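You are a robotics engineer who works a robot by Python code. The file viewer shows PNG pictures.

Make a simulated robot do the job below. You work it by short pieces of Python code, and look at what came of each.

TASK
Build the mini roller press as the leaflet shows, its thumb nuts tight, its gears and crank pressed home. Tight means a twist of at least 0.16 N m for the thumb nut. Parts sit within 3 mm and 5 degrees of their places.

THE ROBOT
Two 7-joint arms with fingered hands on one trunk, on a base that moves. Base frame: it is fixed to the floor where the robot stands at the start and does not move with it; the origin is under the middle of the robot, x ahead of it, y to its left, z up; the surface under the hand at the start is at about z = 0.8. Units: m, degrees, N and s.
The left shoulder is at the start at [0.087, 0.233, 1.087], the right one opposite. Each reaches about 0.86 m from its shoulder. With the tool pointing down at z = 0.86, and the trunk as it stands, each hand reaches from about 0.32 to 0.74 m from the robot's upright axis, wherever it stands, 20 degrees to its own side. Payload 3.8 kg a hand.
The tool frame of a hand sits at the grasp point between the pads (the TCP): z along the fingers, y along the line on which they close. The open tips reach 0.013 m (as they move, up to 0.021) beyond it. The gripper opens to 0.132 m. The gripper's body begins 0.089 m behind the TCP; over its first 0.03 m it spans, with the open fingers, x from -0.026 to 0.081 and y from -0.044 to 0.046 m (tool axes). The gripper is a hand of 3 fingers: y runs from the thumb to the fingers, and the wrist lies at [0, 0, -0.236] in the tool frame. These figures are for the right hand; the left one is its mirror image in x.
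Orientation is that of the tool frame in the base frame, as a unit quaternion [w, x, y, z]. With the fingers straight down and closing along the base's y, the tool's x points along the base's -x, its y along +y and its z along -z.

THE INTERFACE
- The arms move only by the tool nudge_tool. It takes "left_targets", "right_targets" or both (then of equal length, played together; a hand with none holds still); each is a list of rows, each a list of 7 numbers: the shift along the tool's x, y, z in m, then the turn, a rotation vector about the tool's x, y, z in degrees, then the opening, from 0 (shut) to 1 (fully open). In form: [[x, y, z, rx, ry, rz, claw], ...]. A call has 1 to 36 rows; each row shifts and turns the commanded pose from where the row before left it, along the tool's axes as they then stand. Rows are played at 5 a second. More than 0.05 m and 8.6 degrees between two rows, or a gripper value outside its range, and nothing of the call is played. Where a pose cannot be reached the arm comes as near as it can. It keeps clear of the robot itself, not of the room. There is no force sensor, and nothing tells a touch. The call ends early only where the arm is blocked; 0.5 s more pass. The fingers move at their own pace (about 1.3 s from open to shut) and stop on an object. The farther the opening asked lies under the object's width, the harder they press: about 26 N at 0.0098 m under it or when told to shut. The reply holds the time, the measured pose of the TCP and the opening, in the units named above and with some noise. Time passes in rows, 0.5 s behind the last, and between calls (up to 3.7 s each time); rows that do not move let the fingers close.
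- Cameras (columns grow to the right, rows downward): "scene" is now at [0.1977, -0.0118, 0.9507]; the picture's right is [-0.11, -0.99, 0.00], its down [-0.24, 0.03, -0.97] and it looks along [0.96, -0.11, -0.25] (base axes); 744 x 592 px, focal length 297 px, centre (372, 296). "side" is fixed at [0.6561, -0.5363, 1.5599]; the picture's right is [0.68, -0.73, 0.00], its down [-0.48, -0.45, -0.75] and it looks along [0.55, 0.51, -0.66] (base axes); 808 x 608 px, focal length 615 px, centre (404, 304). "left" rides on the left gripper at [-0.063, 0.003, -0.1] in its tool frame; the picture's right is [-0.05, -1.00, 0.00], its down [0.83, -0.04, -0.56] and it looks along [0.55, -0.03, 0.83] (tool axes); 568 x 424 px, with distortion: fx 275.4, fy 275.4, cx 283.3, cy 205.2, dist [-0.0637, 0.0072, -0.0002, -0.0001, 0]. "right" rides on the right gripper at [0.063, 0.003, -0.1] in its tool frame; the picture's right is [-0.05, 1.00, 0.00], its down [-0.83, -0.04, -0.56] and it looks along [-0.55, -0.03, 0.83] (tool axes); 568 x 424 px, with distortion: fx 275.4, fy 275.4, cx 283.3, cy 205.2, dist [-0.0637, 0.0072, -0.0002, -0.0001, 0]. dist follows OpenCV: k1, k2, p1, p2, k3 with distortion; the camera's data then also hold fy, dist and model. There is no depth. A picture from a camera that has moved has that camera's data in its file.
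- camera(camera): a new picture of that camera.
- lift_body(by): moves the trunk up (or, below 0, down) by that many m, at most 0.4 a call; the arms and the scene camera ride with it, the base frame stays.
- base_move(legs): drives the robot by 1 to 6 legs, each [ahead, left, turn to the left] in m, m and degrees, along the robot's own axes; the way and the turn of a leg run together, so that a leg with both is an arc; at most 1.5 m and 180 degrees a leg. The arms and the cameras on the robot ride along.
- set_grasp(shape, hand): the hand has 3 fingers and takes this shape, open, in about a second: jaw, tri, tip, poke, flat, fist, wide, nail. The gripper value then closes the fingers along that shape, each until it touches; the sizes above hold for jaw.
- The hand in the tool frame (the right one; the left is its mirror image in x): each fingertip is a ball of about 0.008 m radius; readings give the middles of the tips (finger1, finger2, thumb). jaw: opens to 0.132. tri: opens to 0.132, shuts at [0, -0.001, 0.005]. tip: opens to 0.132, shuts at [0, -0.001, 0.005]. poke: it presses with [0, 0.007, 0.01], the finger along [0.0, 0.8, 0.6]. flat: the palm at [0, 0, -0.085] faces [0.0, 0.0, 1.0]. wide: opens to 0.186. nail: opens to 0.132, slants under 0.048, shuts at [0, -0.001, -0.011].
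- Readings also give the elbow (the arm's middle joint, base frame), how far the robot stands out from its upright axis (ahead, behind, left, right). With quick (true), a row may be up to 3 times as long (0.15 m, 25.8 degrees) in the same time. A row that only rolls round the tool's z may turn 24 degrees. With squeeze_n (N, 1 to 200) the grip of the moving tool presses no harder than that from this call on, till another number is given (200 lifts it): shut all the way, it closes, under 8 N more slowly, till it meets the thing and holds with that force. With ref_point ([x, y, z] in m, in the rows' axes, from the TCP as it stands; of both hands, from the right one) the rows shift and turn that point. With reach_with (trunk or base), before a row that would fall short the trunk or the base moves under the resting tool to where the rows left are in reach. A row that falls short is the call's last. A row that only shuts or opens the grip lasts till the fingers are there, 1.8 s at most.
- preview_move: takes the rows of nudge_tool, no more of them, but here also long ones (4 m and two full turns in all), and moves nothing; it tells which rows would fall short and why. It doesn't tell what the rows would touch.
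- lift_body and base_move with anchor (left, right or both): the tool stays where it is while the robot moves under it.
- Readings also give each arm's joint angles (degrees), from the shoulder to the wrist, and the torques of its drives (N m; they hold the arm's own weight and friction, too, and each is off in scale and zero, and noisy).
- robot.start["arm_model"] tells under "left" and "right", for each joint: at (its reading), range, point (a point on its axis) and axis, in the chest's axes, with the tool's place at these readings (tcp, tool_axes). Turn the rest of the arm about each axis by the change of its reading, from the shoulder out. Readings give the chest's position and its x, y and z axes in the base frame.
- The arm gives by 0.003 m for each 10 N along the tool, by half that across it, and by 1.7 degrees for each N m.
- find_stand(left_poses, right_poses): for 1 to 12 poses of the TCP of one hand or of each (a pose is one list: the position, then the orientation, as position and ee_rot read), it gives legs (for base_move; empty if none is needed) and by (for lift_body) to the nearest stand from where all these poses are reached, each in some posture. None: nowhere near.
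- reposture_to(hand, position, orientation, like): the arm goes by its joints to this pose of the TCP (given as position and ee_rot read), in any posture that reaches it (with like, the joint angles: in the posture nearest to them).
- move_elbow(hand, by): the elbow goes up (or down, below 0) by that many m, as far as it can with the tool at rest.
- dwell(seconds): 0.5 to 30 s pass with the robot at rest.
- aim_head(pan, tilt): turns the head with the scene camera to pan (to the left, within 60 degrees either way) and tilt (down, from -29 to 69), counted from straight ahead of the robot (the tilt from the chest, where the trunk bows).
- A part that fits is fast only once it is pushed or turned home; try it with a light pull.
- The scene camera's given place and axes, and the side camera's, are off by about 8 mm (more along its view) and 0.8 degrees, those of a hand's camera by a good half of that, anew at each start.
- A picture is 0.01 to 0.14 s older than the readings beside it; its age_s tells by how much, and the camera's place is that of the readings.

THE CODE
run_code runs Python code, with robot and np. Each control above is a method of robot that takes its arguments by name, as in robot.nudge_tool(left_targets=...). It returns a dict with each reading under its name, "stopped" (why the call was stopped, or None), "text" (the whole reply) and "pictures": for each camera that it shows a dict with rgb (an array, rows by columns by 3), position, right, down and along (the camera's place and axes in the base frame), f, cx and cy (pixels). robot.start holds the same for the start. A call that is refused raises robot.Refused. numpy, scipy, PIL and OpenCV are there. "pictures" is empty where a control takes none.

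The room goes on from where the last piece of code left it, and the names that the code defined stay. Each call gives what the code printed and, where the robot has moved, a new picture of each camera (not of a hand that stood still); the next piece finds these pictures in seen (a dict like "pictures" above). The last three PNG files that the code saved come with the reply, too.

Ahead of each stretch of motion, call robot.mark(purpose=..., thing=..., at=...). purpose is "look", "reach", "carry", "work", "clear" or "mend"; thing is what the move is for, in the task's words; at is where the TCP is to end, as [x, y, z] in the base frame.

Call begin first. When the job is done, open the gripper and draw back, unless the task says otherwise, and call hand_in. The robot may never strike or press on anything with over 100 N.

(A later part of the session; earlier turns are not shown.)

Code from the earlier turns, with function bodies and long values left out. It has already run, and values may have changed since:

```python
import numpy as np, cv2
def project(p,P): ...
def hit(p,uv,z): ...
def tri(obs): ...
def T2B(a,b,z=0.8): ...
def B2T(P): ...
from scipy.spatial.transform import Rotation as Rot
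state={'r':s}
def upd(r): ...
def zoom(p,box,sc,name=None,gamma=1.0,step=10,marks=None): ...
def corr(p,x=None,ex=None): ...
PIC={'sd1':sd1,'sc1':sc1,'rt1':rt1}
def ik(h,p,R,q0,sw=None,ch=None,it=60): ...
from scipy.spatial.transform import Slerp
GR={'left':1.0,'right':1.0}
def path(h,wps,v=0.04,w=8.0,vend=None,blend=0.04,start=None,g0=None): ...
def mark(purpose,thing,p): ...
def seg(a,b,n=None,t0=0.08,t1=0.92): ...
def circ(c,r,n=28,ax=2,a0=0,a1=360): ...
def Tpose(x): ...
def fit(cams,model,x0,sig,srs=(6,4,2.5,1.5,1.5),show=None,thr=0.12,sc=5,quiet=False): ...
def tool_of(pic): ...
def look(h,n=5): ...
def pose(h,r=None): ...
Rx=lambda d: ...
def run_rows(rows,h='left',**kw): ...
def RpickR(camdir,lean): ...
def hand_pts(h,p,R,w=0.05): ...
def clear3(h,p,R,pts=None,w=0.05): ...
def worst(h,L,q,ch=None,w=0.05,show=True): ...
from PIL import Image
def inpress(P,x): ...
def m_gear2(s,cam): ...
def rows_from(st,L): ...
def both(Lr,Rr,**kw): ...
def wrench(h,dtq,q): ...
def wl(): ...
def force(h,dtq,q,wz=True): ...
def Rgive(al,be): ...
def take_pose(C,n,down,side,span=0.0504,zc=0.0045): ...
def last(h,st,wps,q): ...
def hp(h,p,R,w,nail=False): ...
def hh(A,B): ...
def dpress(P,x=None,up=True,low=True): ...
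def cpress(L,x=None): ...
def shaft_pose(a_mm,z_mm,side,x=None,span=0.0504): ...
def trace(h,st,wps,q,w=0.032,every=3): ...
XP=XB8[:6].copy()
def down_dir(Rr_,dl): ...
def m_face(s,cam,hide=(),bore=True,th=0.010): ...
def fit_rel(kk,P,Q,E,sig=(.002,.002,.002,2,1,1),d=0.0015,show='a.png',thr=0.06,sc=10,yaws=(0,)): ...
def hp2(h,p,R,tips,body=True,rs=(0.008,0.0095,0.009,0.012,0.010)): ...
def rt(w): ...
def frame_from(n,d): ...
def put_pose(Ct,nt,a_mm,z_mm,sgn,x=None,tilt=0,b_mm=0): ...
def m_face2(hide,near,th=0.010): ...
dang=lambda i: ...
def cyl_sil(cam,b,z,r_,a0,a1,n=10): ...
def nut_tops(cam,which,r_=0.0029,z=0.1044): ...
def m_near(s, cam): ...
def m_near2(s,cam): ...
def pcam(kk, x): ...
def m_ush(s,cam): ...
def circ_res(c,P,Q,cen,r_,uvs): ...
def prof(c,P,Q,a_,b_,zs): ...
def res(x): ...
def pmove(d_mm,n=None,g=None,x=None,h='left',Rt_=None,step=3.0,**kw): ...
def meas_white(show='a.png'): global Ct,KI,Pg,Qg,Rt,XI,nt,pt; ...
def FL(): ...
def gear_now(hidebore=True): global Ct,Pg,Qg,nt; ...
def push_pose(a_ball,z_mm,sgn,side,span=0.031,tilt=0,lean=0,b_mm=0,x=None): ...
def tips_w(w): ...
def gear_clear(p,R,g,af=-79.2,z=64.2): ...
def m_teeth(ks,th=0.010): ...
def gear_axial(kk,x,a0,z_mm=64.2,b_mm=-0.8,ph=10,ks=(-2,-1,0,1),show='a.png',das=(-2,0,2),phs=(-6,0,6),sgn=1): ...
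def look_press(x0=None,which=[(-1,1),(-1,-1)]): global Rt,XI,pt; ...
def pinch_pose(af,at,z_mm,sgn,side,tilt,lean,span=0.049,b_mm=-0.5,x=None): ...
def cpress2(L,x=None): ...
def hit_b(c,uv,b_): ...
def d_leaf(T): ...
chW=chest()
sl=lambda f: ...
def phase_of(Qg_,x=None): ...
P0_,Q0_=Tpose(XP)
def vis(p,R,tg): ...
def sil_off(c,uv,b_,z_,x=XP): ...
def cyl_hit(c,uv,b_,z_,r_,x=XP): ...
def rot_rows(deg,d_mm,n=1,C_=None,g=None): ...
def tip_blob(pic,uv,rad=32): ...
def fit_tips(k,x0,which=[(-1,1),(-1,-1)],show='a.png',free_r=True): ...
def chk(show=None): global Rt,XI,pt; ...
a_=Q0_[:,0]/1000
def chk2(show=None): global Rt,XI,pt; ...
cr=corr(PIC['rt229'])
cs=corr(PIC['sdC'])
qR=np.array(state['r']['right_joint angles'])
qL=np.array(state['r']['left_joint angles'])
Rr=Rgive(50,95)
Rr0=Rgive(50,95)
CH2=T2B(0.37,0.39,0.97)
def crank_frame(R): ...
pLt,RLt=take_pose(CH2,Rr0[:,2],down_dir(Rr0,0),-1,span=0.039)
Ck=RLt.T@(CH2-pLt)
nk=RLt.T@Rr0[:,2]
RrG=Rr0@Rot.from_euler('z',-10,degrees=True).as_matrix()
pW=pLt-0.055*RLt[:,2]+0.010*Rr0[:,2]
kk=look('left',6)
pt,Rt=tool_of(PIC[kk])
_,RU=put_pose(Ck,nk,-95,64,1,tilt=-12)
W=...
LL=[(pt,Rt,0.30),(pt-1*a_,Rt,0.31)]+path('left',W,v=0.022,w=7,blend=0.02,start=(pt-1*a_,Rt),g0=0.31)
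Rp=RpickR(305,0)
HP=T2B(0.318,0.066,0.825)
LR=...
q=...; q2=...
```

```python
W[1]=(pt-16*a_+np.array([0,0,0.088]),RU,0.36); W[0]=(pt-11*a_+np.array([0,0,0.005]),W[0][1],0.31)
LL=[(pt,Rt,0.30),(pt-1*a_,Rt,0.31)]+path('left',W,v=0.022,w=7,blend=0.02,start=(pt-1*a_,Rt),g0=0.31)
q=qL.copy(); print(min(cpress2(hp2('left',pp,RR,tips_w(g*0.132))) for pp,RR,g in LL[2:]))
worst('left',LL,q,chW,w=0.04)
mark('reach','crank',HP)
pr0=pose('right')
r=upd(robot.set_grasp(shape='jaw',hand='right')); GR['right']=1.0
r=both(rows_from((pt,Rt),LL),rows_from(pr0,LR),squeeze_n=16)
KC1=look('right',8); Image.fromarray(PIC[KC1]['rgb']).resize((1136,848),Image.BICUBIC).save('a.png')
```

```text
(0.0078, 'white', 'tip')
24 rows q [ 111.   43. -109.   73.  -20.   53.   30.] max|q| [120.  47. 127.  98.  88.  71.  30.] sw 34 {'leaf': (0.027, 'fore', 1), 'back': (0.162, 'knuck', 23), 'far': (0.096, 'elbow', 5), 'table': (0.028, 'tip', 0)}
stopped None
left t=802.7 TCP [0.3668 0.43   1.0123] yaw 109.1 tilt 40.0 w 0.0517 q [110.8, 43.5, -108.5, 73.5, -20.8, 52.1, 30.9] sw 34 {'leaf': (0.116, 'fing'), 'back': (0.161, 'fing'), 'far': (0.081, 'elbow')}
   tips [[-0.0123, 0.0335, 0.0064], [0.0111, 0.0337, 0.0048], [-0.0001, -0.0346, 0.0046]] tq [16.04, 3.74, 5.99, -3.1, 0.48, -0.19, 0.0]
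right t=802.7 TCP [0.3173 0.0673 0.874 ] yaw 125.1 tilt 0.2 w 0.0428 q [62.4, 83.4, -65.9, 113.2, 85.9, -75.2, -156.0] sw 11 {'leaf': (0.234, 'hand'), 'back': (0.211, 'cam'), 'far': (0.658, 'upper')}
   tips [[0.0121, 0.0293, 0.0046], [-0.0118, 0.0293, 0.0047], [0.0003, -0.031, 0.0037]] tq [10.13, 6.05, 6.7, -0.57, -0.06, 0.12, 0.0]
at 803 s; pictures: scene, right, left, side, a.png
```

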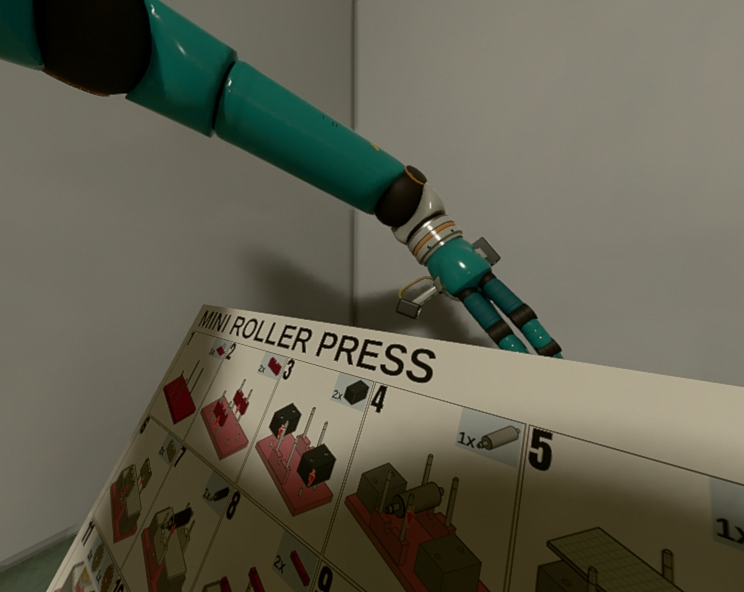

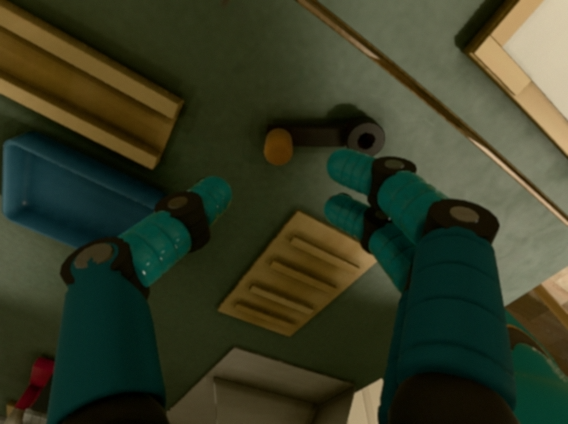

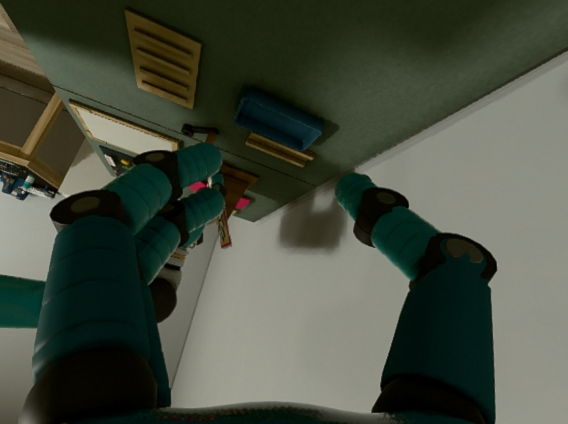

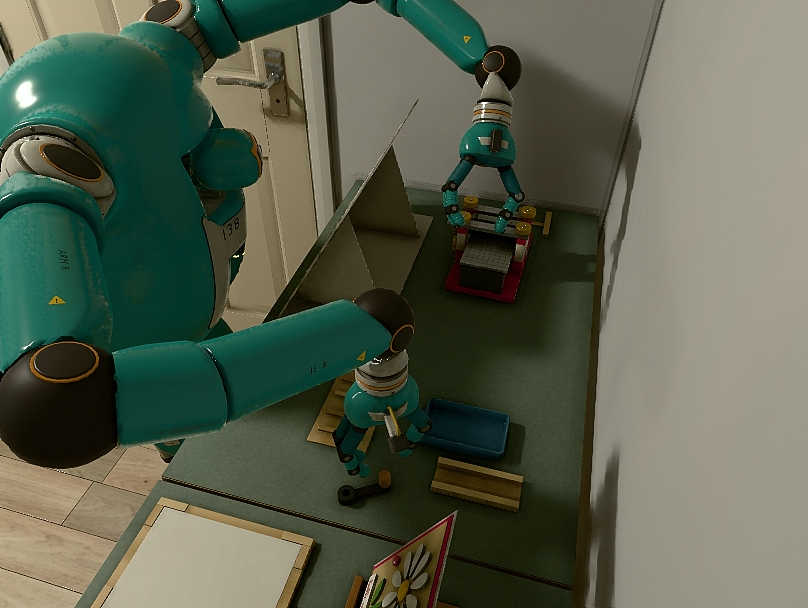

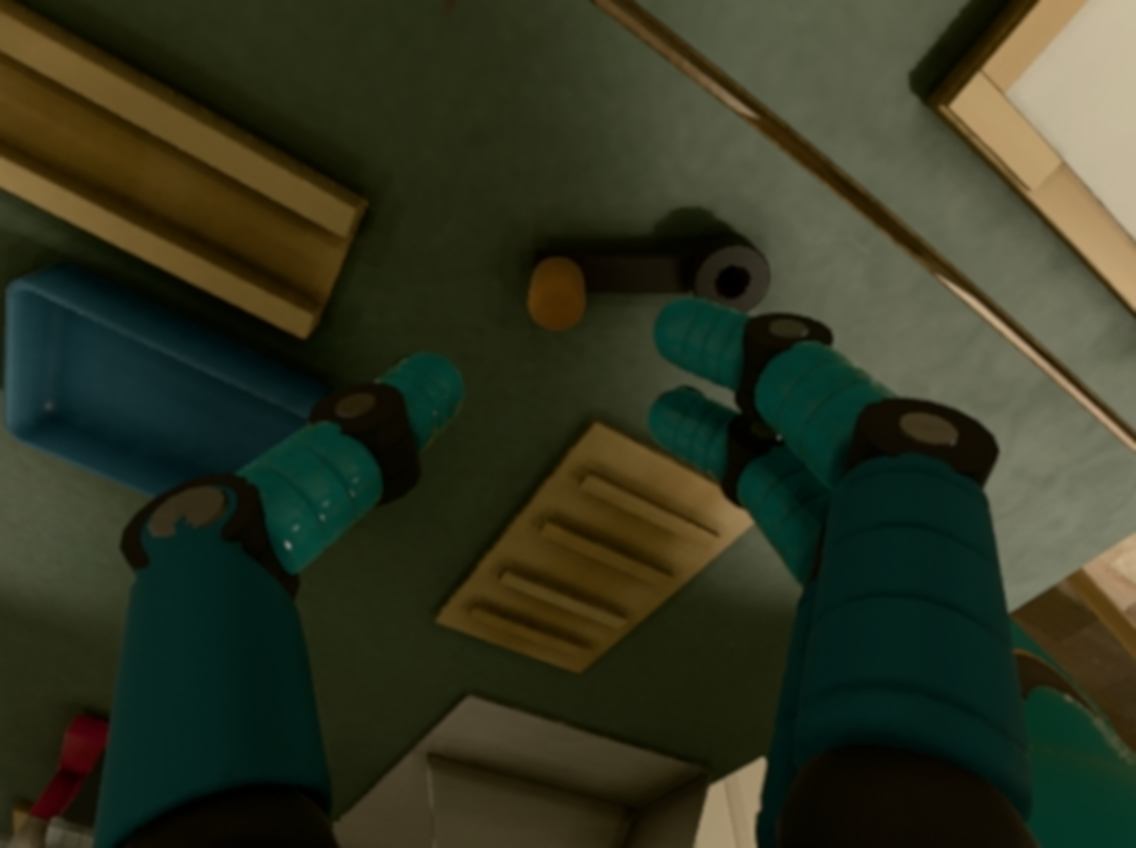

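```python
KC1l=look('left',10)
zoom(PIC[KC1l],(172,112,236,158),18,'b.png',gamma=0.5)
zoom(PIC[KC1],(252,98,396,176),9,'c.png',gamma=0.5)
def sil(c0,r_,z0,z1,cam,n=5):
    d=np.array([cam[0]-c0[0],cam[1]-c0[1]]); D=np.linalg.norm(d); u=d/D; v=np.array([-u[1],u[0]]); E=[]
    if D<=r_*1.05: return np.zeros((0,6))
    for sg in(1,-1):
        o=np.array(c0[:2])+u*r_*r_/D+sg*v*r_*np.sqrt(1-(r_/D)**2); E.append(seg([o[0],o[1],z0],[o[0],o[1],z1],n,0.15,0.85))
    return np.vstack(E)
def m_crank(s,cam):
    rh,H,d,rk,zt,z1,w=s[:7]; azk=np.degrees(np.arctan2(cam[1],cam[0]-d))
    return np.vstack([circ((0,0,H),rh,24),circ((0,0,H),0.005,12),circ((d,0,zt),rk,12,2,azk+100,azk+260),sil((d,0),rk,z1+0.004,zt,cam),circ((d,0,z1),rk,8,2,azk-60,azk+60),seg([0.016,w,z1],[d-0.012,w,z1],8),seg([0.016,-w,z1],[d-0.012,-w,z1],8)])
x0=[0.2715,0.035,0.8005,34,0,0,0.0115,0.0145,0.054,0.008,0.028,0.007,0.006]
xk=fit([corr(PIC[KC1]),cr],m_crank,x0,[.003,.003,0,3,4,1,.001,.002,.002,.001,.004,.003,.001],srs=(4,3,2,1.5),show='a.png',thr=0.06,sc=6)
```

```text
fit [0.2703, 0.036, 0.8005, 35.3908, -0.2291, 0.5128, 0.0122, 0.0107, 0.0559, 0.0087, 0.0205, 0.0002, 0.0062] 
  sd [0.0005, 0.0003, 0.0, 0.3927, 0.5555, 0.9272, 0.0001, 0.0013, 0.0004, 0.0001, 0.0012, 0.0014, 0.0001] n 155 / 164 med|e| 0.41
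at 803 s; pictures: b.png, c.png, a.png
```

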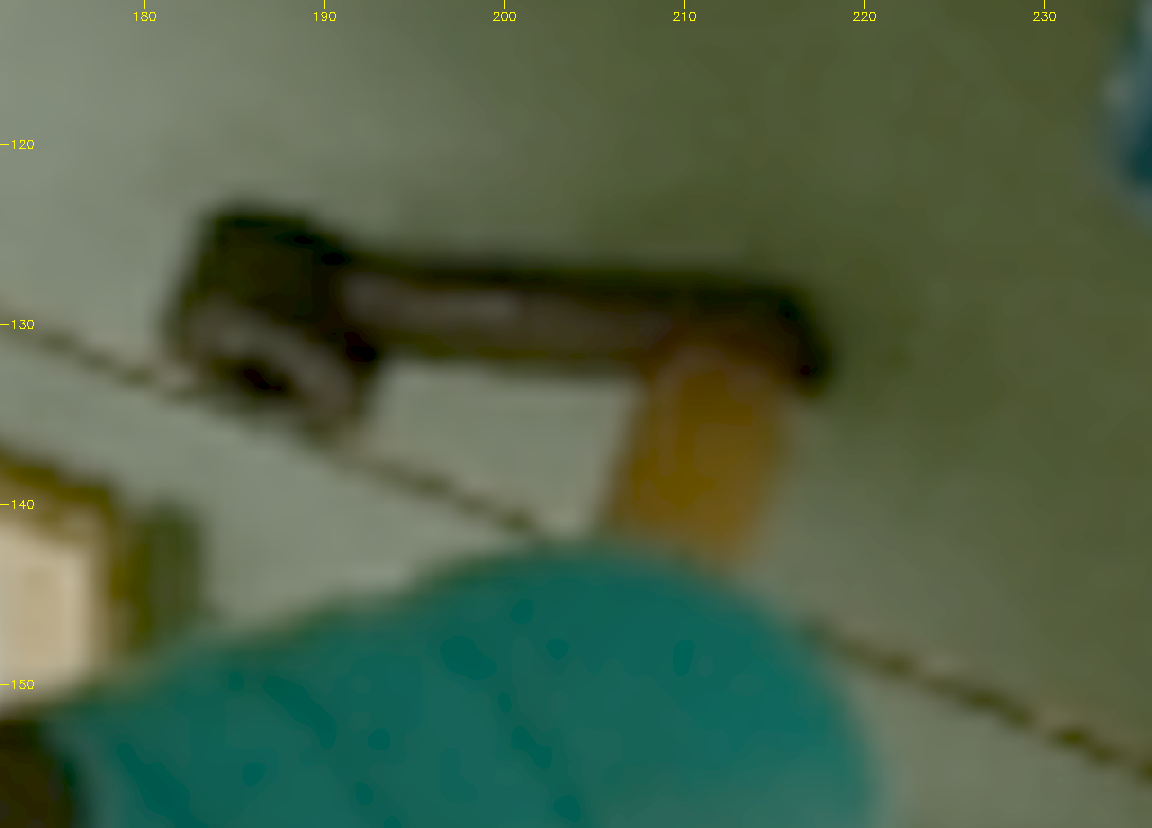

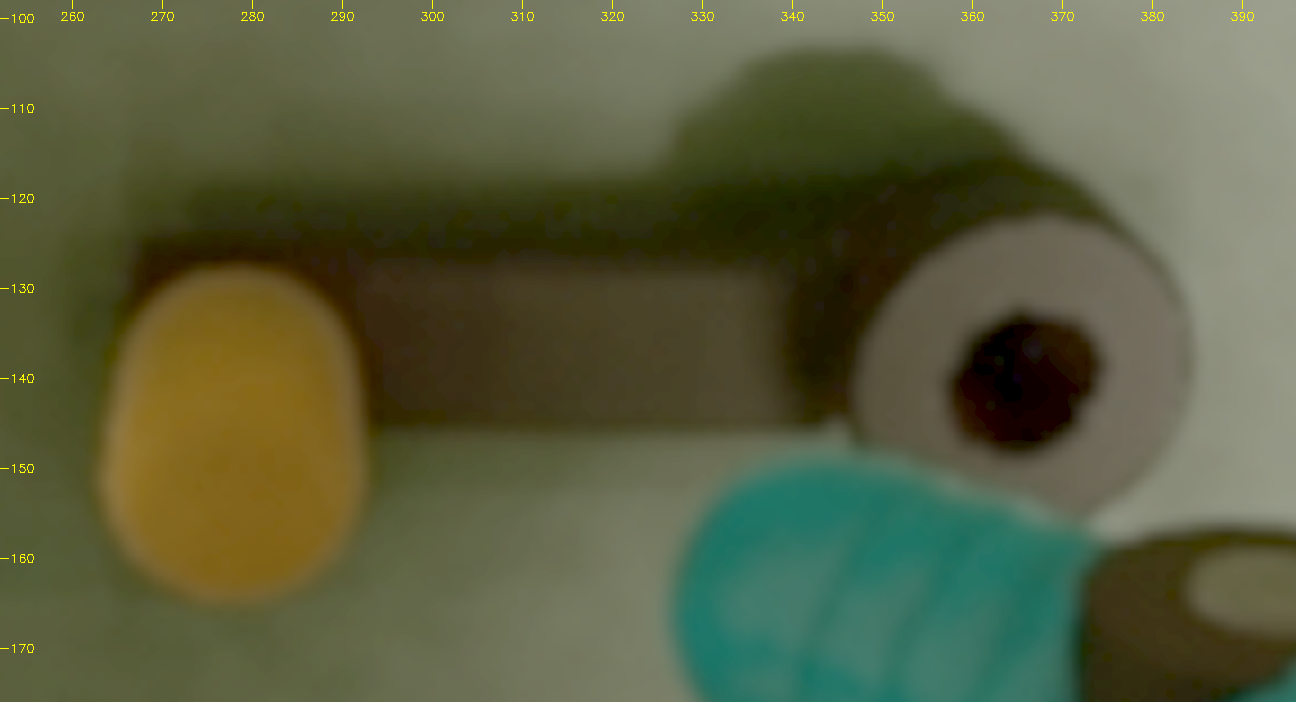

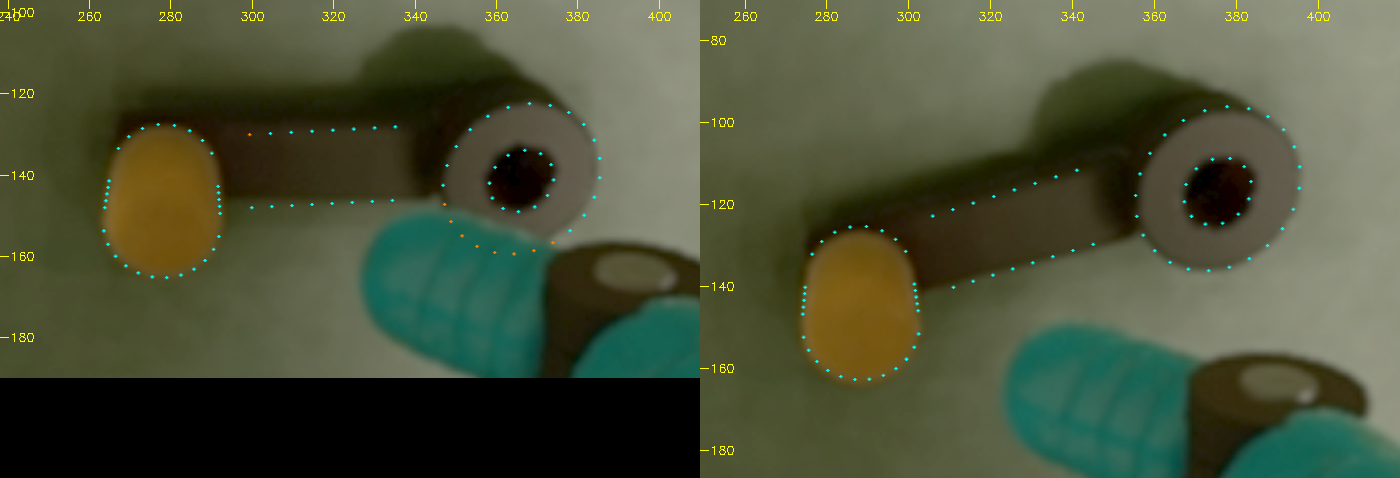

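```python
cl=corr(PIC[KC1l]); cR=corr(PIC[KC1])
print('hub top',B2T(tri([(cl,(186.9,133.0)),(cR,(366,140.5))])[0]).round(4),tri([(cl,(186.9,133.0)),(cR,(366,140.5))])[1])
print('handle base',B2T(tri([(cl,(211.6,132.5)),(cR,(278.5,140))])[0]).round(4),tri([(cl,(211.6,132.5)),(cR,(278.5,140))])[1])
print('arm top mid',B2T(tri([(cl,(200,130)),(cR,(317,136.7))])[0]).round(4),tri([(cl,(200,130)),(cR,(317,136.7))])[1])
def wire(H,z0,z1,zt,d=0.054,rh=0.0118,rk=0.008,w=0.006,L=0.061):
    E=[circ((0,0,H),rh,40),circ((0,0,0),rh,40),circ((0,0,H),0.005,16),circ((d,0,zt),rk,30),circ((d,0,z1),rk,30)]
    for z in(z0,z1):
        E+=[seg([0.0105,sg*w,z],[L,sg*w,z],30,0,1) for sg in(1,-1)]+[seg([L,-w,z],[L,w,z],8,0,1)]
    return np.vstack(E)[:,:3]
ims=[]
for H,z0,z1,zt in[(0.015,0,0.006,0.027),(0.015,0.004,0.010,0.031),(0.015,0.009,0.015,0.036)]:
    tl=np.degrees(np.arctan(z0/0.049)); P,Q=Tpose([0.2705,0.0355,0.8005+0.0118*np.sin(np.radians(tl)),35,tl,0]); Wp=P+wire(H,z0,z1,zt)@Q.T
    uv=project(cl,Wp); off=np.array([186.9,133.0])-project(cl,(P+Q@np.array([0,0,H]))[None])[0]
    uv2=project(cR,Wp); off2=np.array([366,140.5])-project(cR,(P+Q@np.array([0,0,H]))[None])[0]; print(off.round(1),off2.round(1))
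    ims.append(np.hstack([zoom(cl,(176,118,226,150),12,None,gamma=0.5,marks=uv+off,step=0)[:380],zoom(cR,(255,105,395,175),5.5,None,gamma=0.5,marks=uv2+off2,step=0)[:380]]))
Image.fromarray(np.vstack(ims)).save('a.png')
```

```text
hub top [0.2741 0.0349 0.8151] [array([-0.8,  0. ]), array([-2. , -1.3])]
handle base [0.318  0.0652 0.8099] [array([-0.4, -0.1]), array([-0.9, -0.5])]
arm top mid [0.297  0.0512 0.8066] [array([0., 0.]), array([0., 0.])]
[2.8 0.6] [-2.  -2.8]
[2.4 0.2] [-0.4 -3.4]
[ 1.9 -0.3] [ 1.6 -4.1]
at 803 s; pictures: a.png
```

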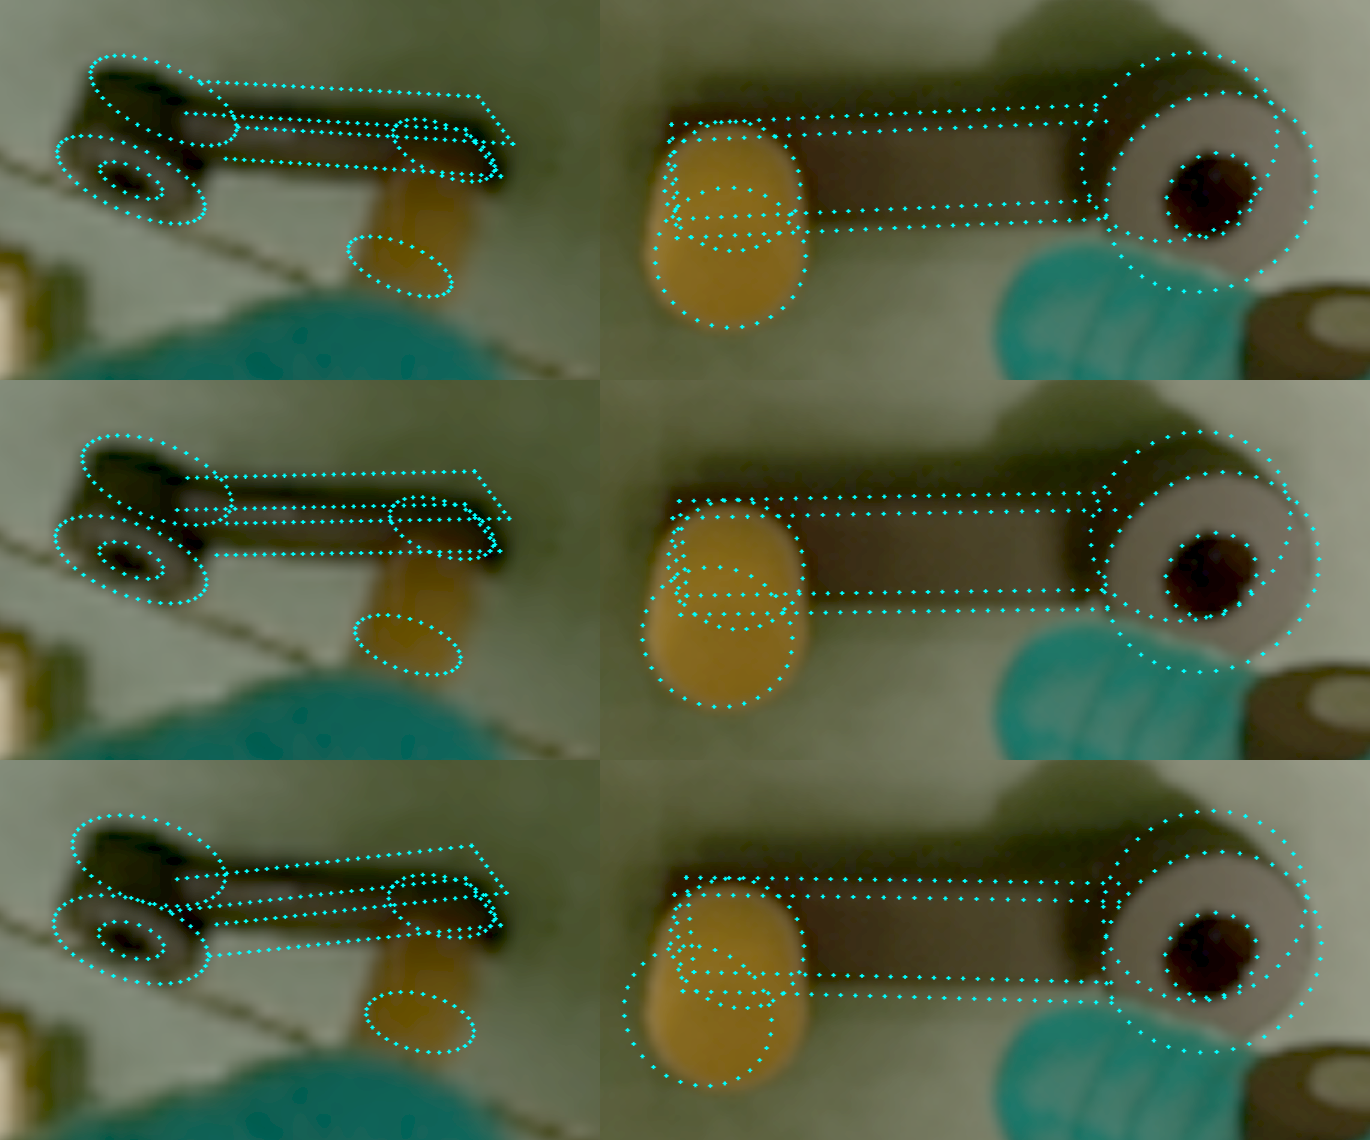

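```python
pr,Rr_=tool_of(PIC[KC1]); hb=hit(cR,(278.5,140),0.8092); ht=hit(cR,(278,150.5),0.8295); hm=(hb+ht)/2; hu=hit(cR,(366,140.5),0.8145)
print(B2T(hb).round(4),B2T(ht).round(4),B2T(hu).round(4),(Rr_.T@(hm-pr)*1000).round(1),(Rr_.T@(hu-pr)*1000).round(1))
azk=np.degrees(np.arctan2(*(B2T(hu)-B2T(hm))[1::-1])); print(azk)
Rp=RpickR(azk+90,0); pG=np.r_[hm[:2],0.8255]-0.0022*Rp[:,1]
L=path('right',[(pG+np.array([0,0,0.012]),Rp,0.3),(pG,Rp,0.26)],v=0.014,vend=0.003,blend=0.005,start=(pr,Rr_))
r=run_rows(rows_from((pr,Rr_),L),h='right')
KC2=look('right',8); p2,R2=tool_of(PIC[KC2]); c2=corr(PIC[KC2])
zoom(PIC[KC2],(180,90,460,260),4.5,'a.png',gamma=0.55,marks=project(c2,np.array([hb,ht,hu,p2+R2@np.array([0,0.0022,-0.004])])));print((R2.T@(hm-p2)*1000).round(1))
```

```text
[0.3172 0.0654 0.8092] [0.3178 0.0642 0.8295] [0.2723 0.0349 0.8145] [ 1.2 -0.1 55.3] [-0.3 54.1 60.4]
-146.58074430703783
stopped None
right t=804.3 TCP [0.3207 0.0669 0.8258] yaw 123.2 tilt 0.2 w 0.0354 q [59.7, 79.9, -69.7, 109.8, 81.2, -69.9, -154.2] sw 13 {'leaf': (0.237, 'fore'), 'back': (0.21, 'cam'), 'far': (0.658, 'upper')}
   tips [[0.0115, 0.0257, 0.0055], [-0.0116, 0.0247, 0.0045], [-0.0003, -0.0254, 0.0042]] tq [10.54, 7.11, 7.45, 0.18, 0.08, 0.11, 0.08]
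[-0.3  1.   6.9]
at 804 s; pictures: scene, right, side, a.png
```

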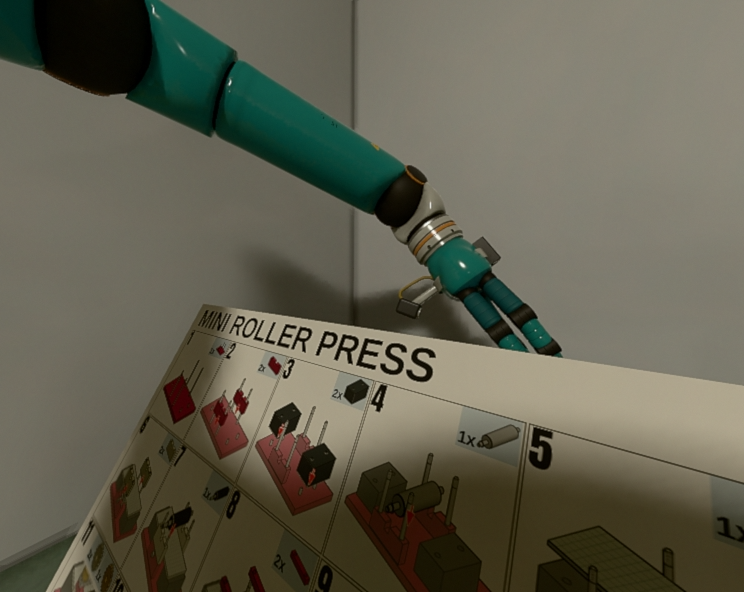

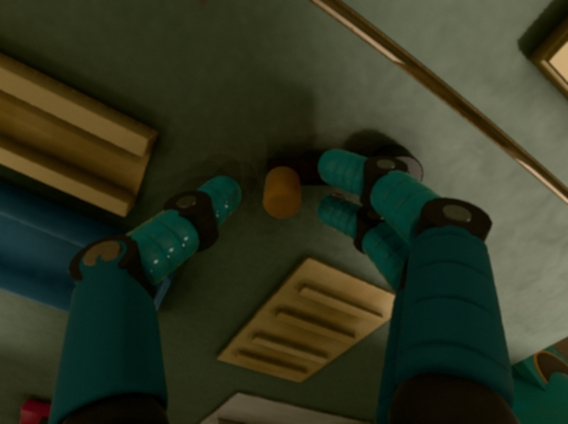

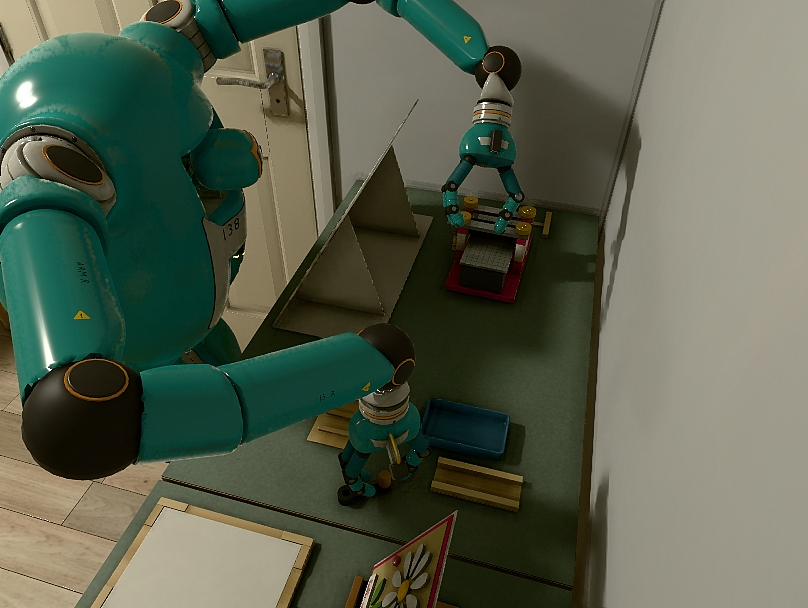

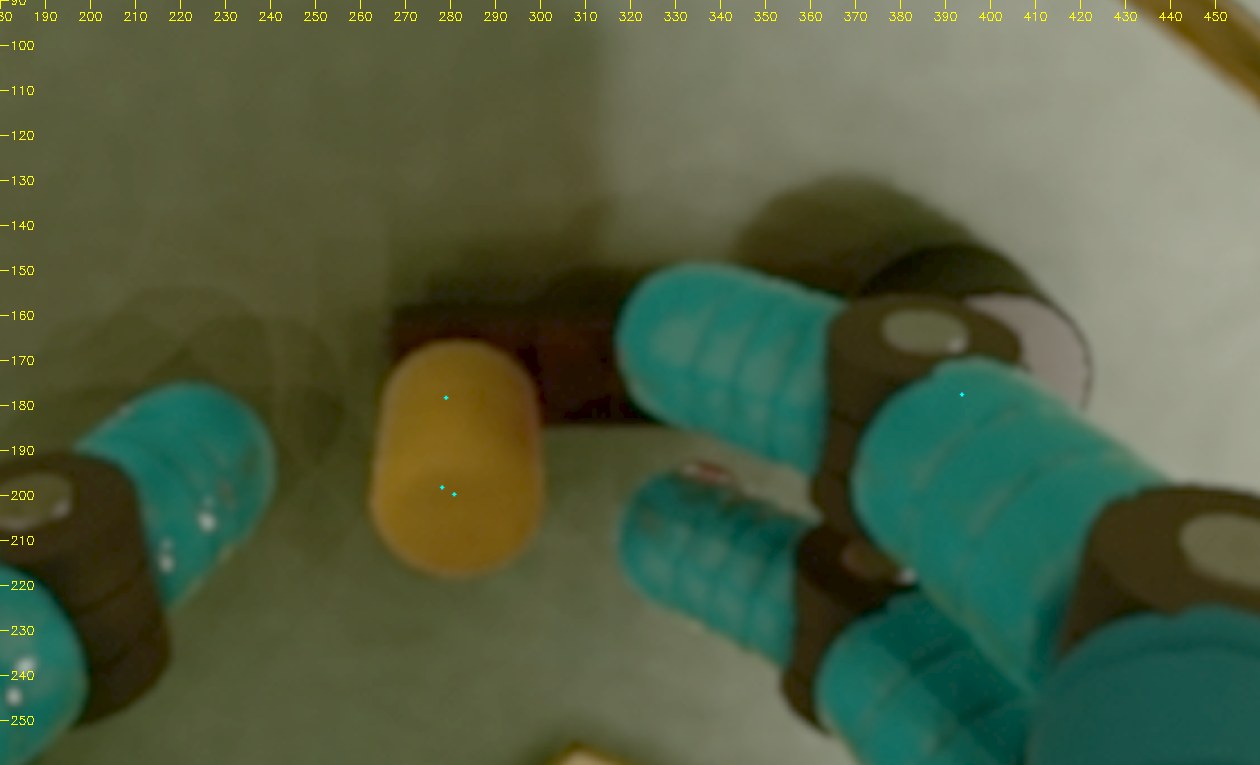

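```python
r=run_rows([[0,0,0,0,0,0,0.0]],h='right',squeeze_n=16)
KC3=look('right',6); p3,R3=tool_of(PIC[KC3]); zoom(PIC[KC3],(180,90,460,260),4.5,'a.png',gamma=0.55)
pRG=CH2-RrG@np.array([0,0.0565,0.019])
Rm=Slerp([0,1],Rot.from_matrix([R3,RrG]))
LR=path('right',[(p3+np.array([0,0,0.045]),R3,0.0),(T2B(0.35,0.19,0.915),Rm(0.45).as_matrix(),0.0),(pRG-0.02*RrG[:,2],Rm(0.93).as_matrix(),0.0),(pRG,RrG,0.0)],v=0.02,w=6.5,blend=0.03,start=(p3,R3),g0=0.0)
q=np.array(state['r']['right_joint angles']); HL=hp2('left',*pose('left'),tips_w(0.052))
for i,(pp,RR,g) in enumerate(LR):
    q,e,pts=ik('right',pp,RR,q,None,chW); H=hp2('right',pp,RR,tips_w(0.011))+[(pp+RR@np.array([0,y,0.02]),0.014,'crank') for y in(0,0.02,0.04,0.0565)]
    if i%2==0 or i==len(LR)-1: print(i,B2T(pp).round(3),q.round(0),clear3('right',pp,RR,pts,0.02),hh(H,HL),round(e,3))
```

```text
stopped None
right t=806.0 TCP [0.3205 0.0669 0.8261] yaw 123.2 tilt 0.2 w 0.0051 q [59.7, 79.9, -69.6, 109.8, 81.2, -70.0, -154.2] sw 13 {'leaf': (0.237, 'fore'), 'back': (0.21, 'cam'), 'far': (0.658, 'upper')}
   tips [[0.0118, 0.0137, 0.0047], [-0.0122, 0.0069, 0.0048], [-0.0006, -0.0108, 0.005]] tq [9.81, 6.41, 6.96, -0.42, -0.04, 0.04, -0.05]
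0 [0.318 0.065 0.837] [  61.   81.  -69.  111.   83.  -71. -154.] {'leaf': (0.241, 'wrist'), 'back': (0.216, 'cam'), 'far': (0.708, 'upper'), 'table': (0.023, 'tip')} (0.2971, 'wrist', 'tip') 0.0
2 [0.32 0.07 0.87] [  63.   83.  -67.  113.   86.  -74. -154.] {'leaf': (0.242, 'brk'), 'back': (0.215, 'knuck'), 'far': (0.707, 'upper'), 'table': (0.056, 'tip')} (0.2916, 'brk', 'tip') 0.0
4 [0.327 0.098 0.883] [  66.   79.  -66.  106.   94.  -78. -146.] {'leaf': (0.229, 'tip'), 'back': (0.197, 'wrist'), 'far': (0.707, 'upper'), 'table': (0.068, 'tip')} (0.2666, 'brk', 'tip') 0.0
6 [0.335 0.129 0.894] [  68.   75.  -65.  100.  100.  -79. -138.] {'leaf': (0.207, 'tip'), 'back': (0.172, 'wrist'), 'far': (0.695, 'brk'), 'table': (0.077, 'tip')} (0.2423, 'brk', 'tip') 0.0
8 [0.342 0.16  0.905] [  69.   71.  -63.   95.  106.  -80. -129.] {'leaf': (0.191, 'tip'), 'back': (0.152, 'wrist'), 'far': (0.672, 'tip'), 'table': (0.087, 'tip')} (0.2229, 'brk', 'tip') 0.0
10 [0.35  0.191 0.915] [  69.   68.  -62.   91.  111.  -78. -120.] {'leaf': (0.182, 'tip'), 'back': (0.136, 'wrist'), 'far': (0.638, 'tip'), 'table': (0.095, 'tip')} (0.2002, 'knuck', 'tip') 0.0
12 [0.358 0.222 0.924] [  70.   66.  -62.   88.  115.  -76. -111.] {'leaf': (0.177, 'tip'), 'back': (0.126, 'wrist'), 'far': (0.605, 'tip'), 'table': (0.103, 'tip')} (0.1645, 'crank', 'tip') 0.0
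14 [0.367 0.253 0.933] [  69.   64.  -61.   86.  118.  -71. -100.] {'leaf': (0.17, 'knuck'), 'back': (0.122, 'wrist'), 'far': (0.572, 'tip'), 'table': (0.11, 'tip')} (0.12, 'crank', 'tip') 0.0
16 [0.375 0.285 0.941] [ 69.  62. -60.  86. 121. -65. -89.] {'leaf': (0.165, 'knuck'), 'back': (0.124, 'wrist'), 'far': (0.54, 'tip'), 'table': (0.117, 'tip')} (0.0786, 'crank', 'tip') 0.0
18 [0.383 0.316 0.95 ] [ 69.  61. -60.  87. 121. -58. -77.] {'leaf': (0.169, 'knuck'), 'back': (0.13, 'wrist'), 'far': (0.51, 'tip'), 'table': (0.125, 'tip')} (0.0444, 'crank', 'tip') 0.0
20 [0.385 0.336 0.943] [ 68.  60. -62.  89. 120. -50. -68.] {'leaf': (0.152, 'cam'), 'back': (0.142, 'wrist'), 'far': (0.491, 'tip'), 'table': (0.118, 'tip')} (0.0392, 'crank', 'tip') 0.0
21 [0.384 0.341 0.94 ] [ 67.  60. -62.  90. 120. -48. -66.] {'leaf': (0.149, 'cam'), 'back': (0.146, 'wrist'), 'far': (0.487, 'tip'), 'table': (0.114, 'tip')} (0.0411, 'crank', 'tip') 0.0
at 806 s; pictures: scene, right, side, a.png
```

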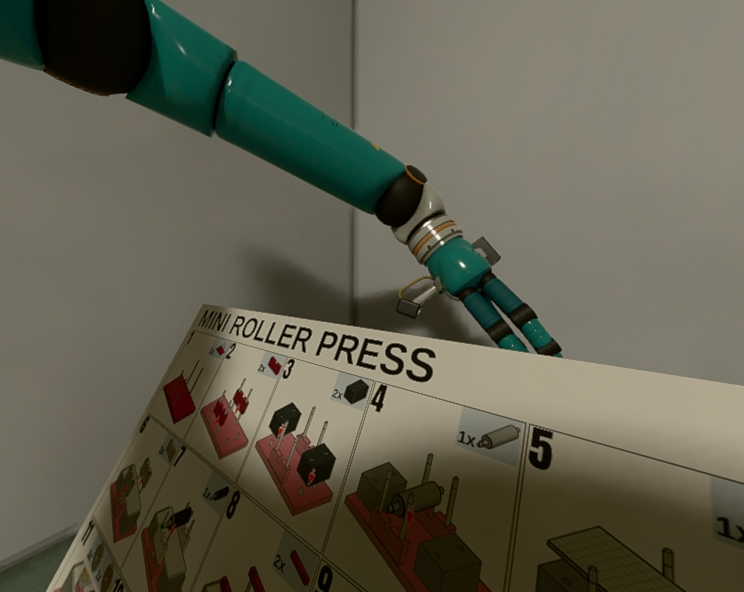

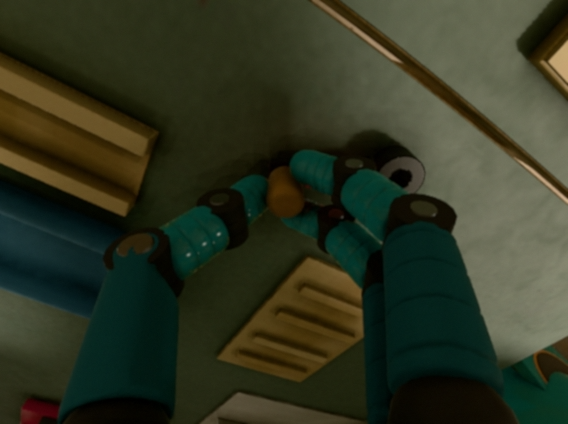

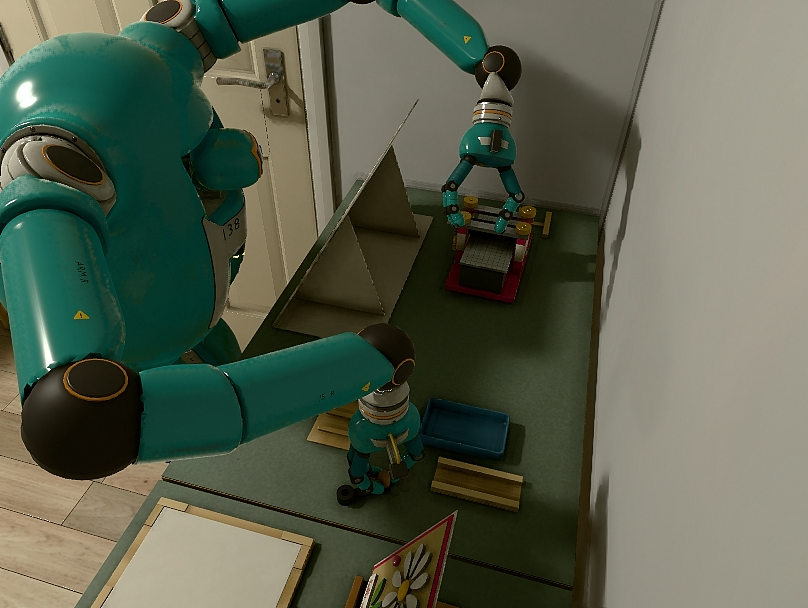

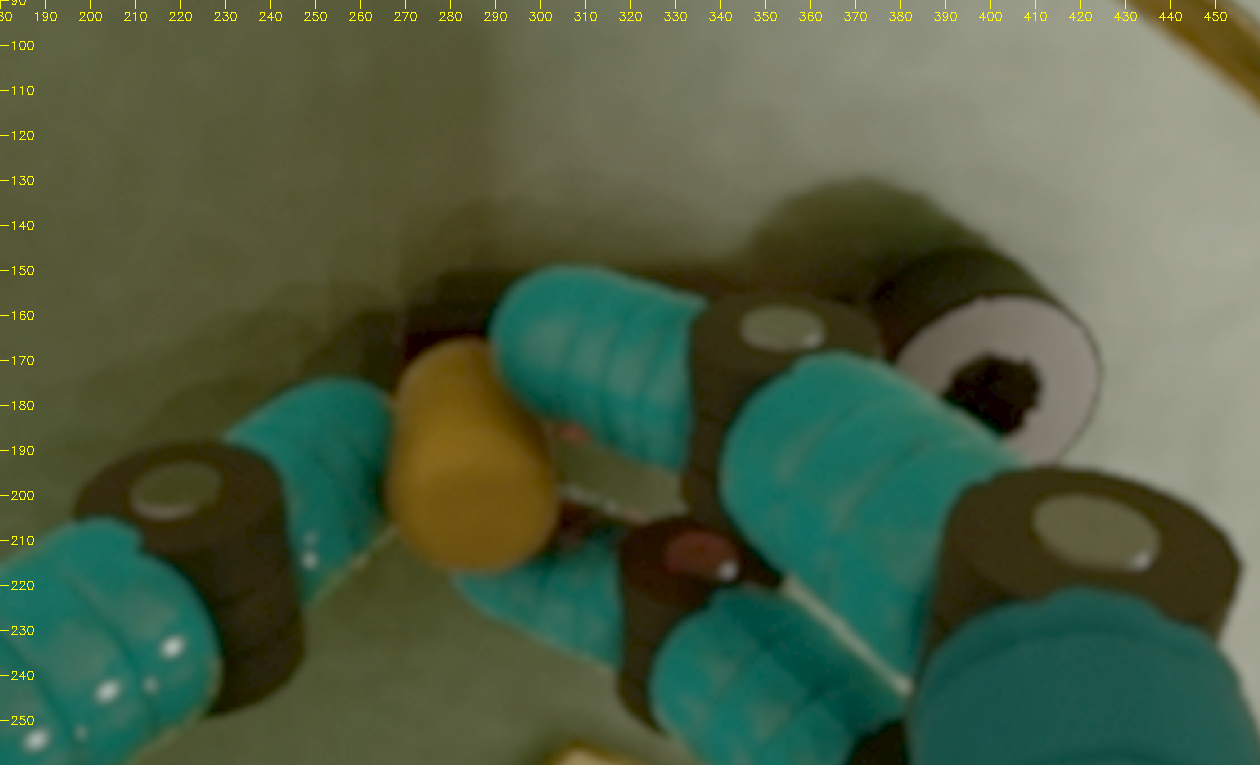

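```python
mark('carry','crank',pRG)
r=run_rows(rows_from((p3,R3),LR),h='right')
KC4=look('right',10); KC4l=look('left',10)
zoom(PIC[KC4],(180,90,460,260),4.5,'a.png',gamma=0.55); zoom(PIC[KC4l],(170,70,400,260),5,'b.png',gamma=0.55);
```

```text
stopped None
right t=810.9 TCP [0.3842 0.342  0.9379] yaw 20.3 tilt 50.3 w 0.0042 q [66.3, 59.6, -60.7, 89.7, 118.9, -48.4, -65.4] sw -3 {'leaf': (0.149, 'cam'), 'back': (0.142, 'fore'), 'far': (0.483, 'fing')}
   tips [[0.0119, 0.0142, 0.0053], [-0.0127, 0.003, 0.0031], [-0.0001, -0.009, 0.0038]] tq [15.44, 5.87, 7.56, 0.8, 0.38, 0.67, 0.07]
at 811 s; pictures: scene, right, side, a.png, b.png
```

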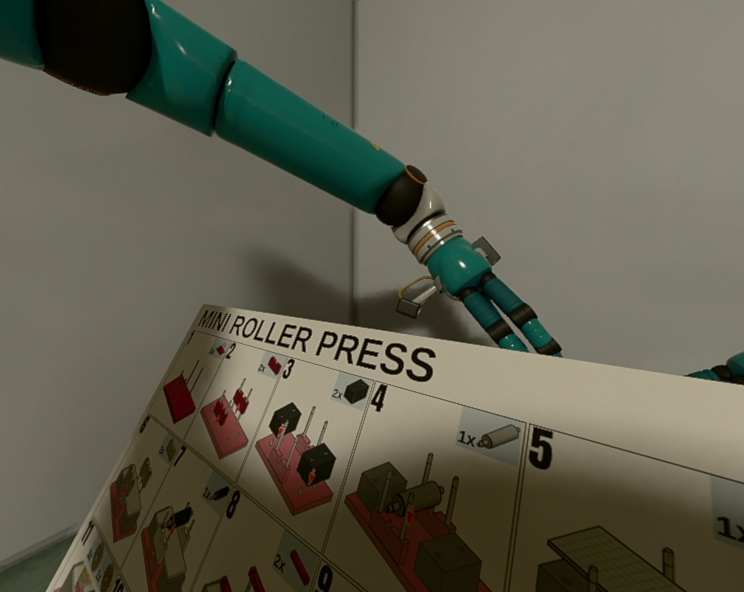

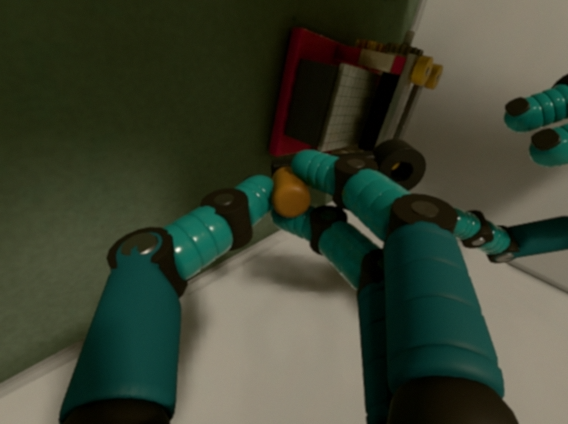

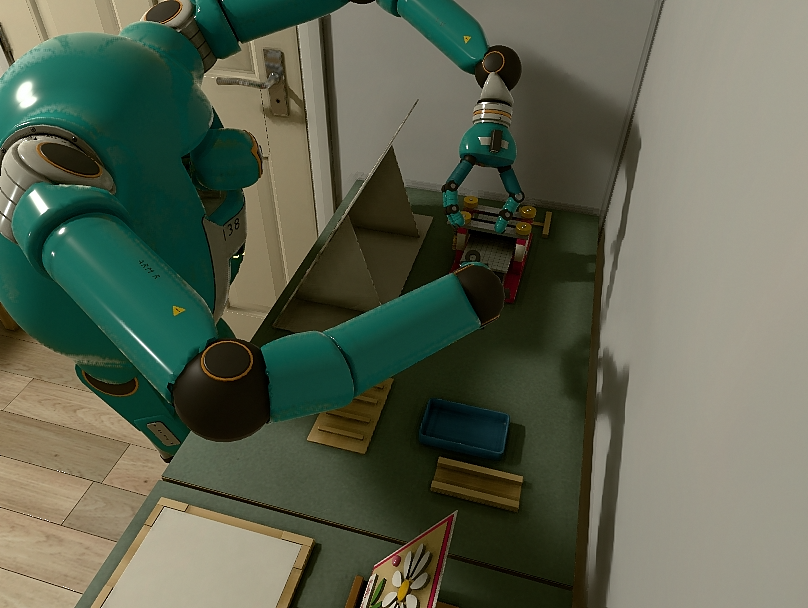

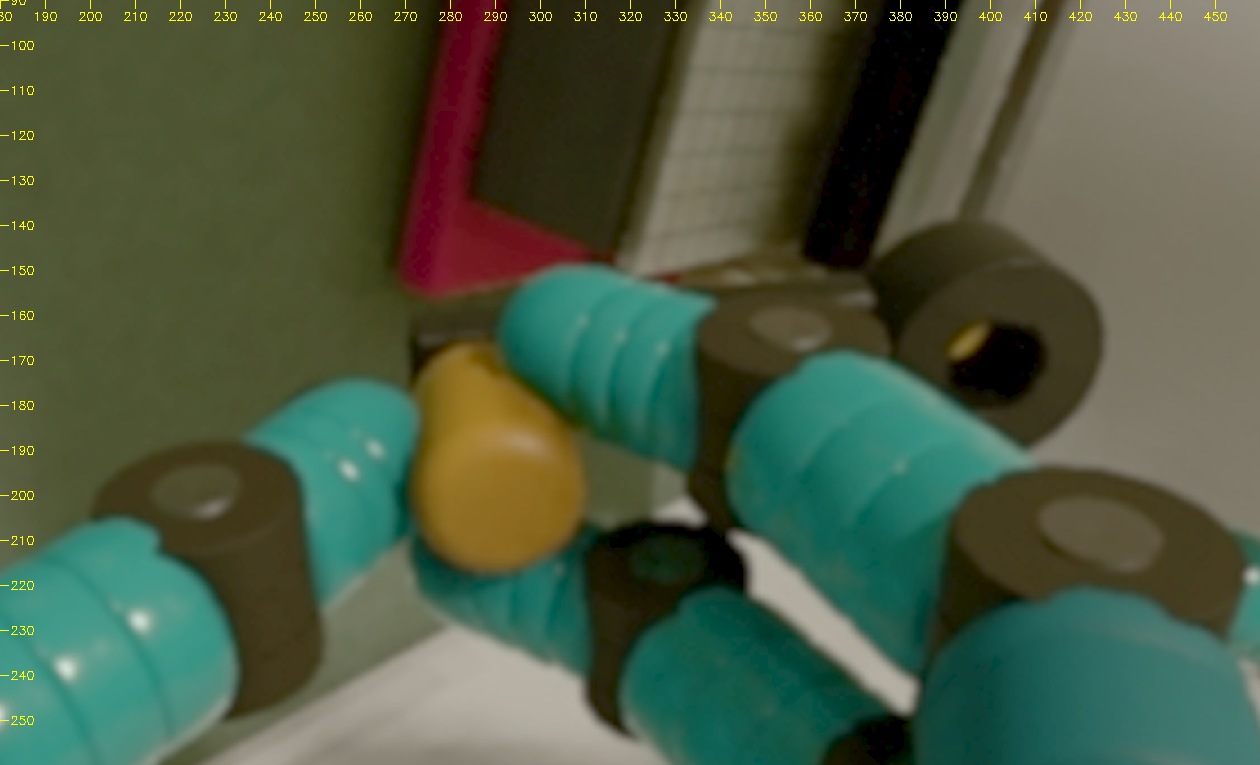

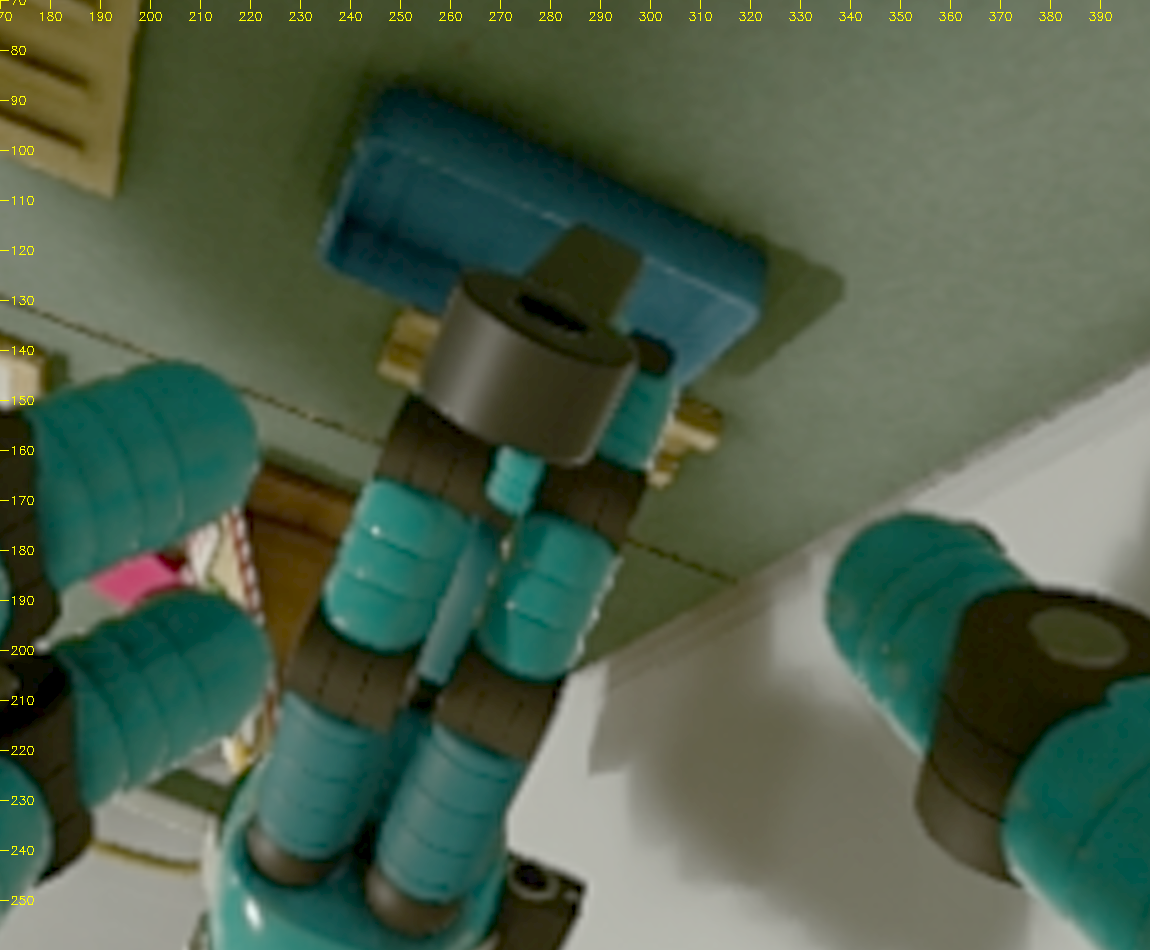

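```python
zoom(PIC[KC4l],(240,105,312,172),15,'a.png',gamma=0.5);zoom(PIC[KC4],(360,130,435,200),14,'b.png',gamma=0.5);
```

```text
at 811 s; pictures: a.png, b.png
```

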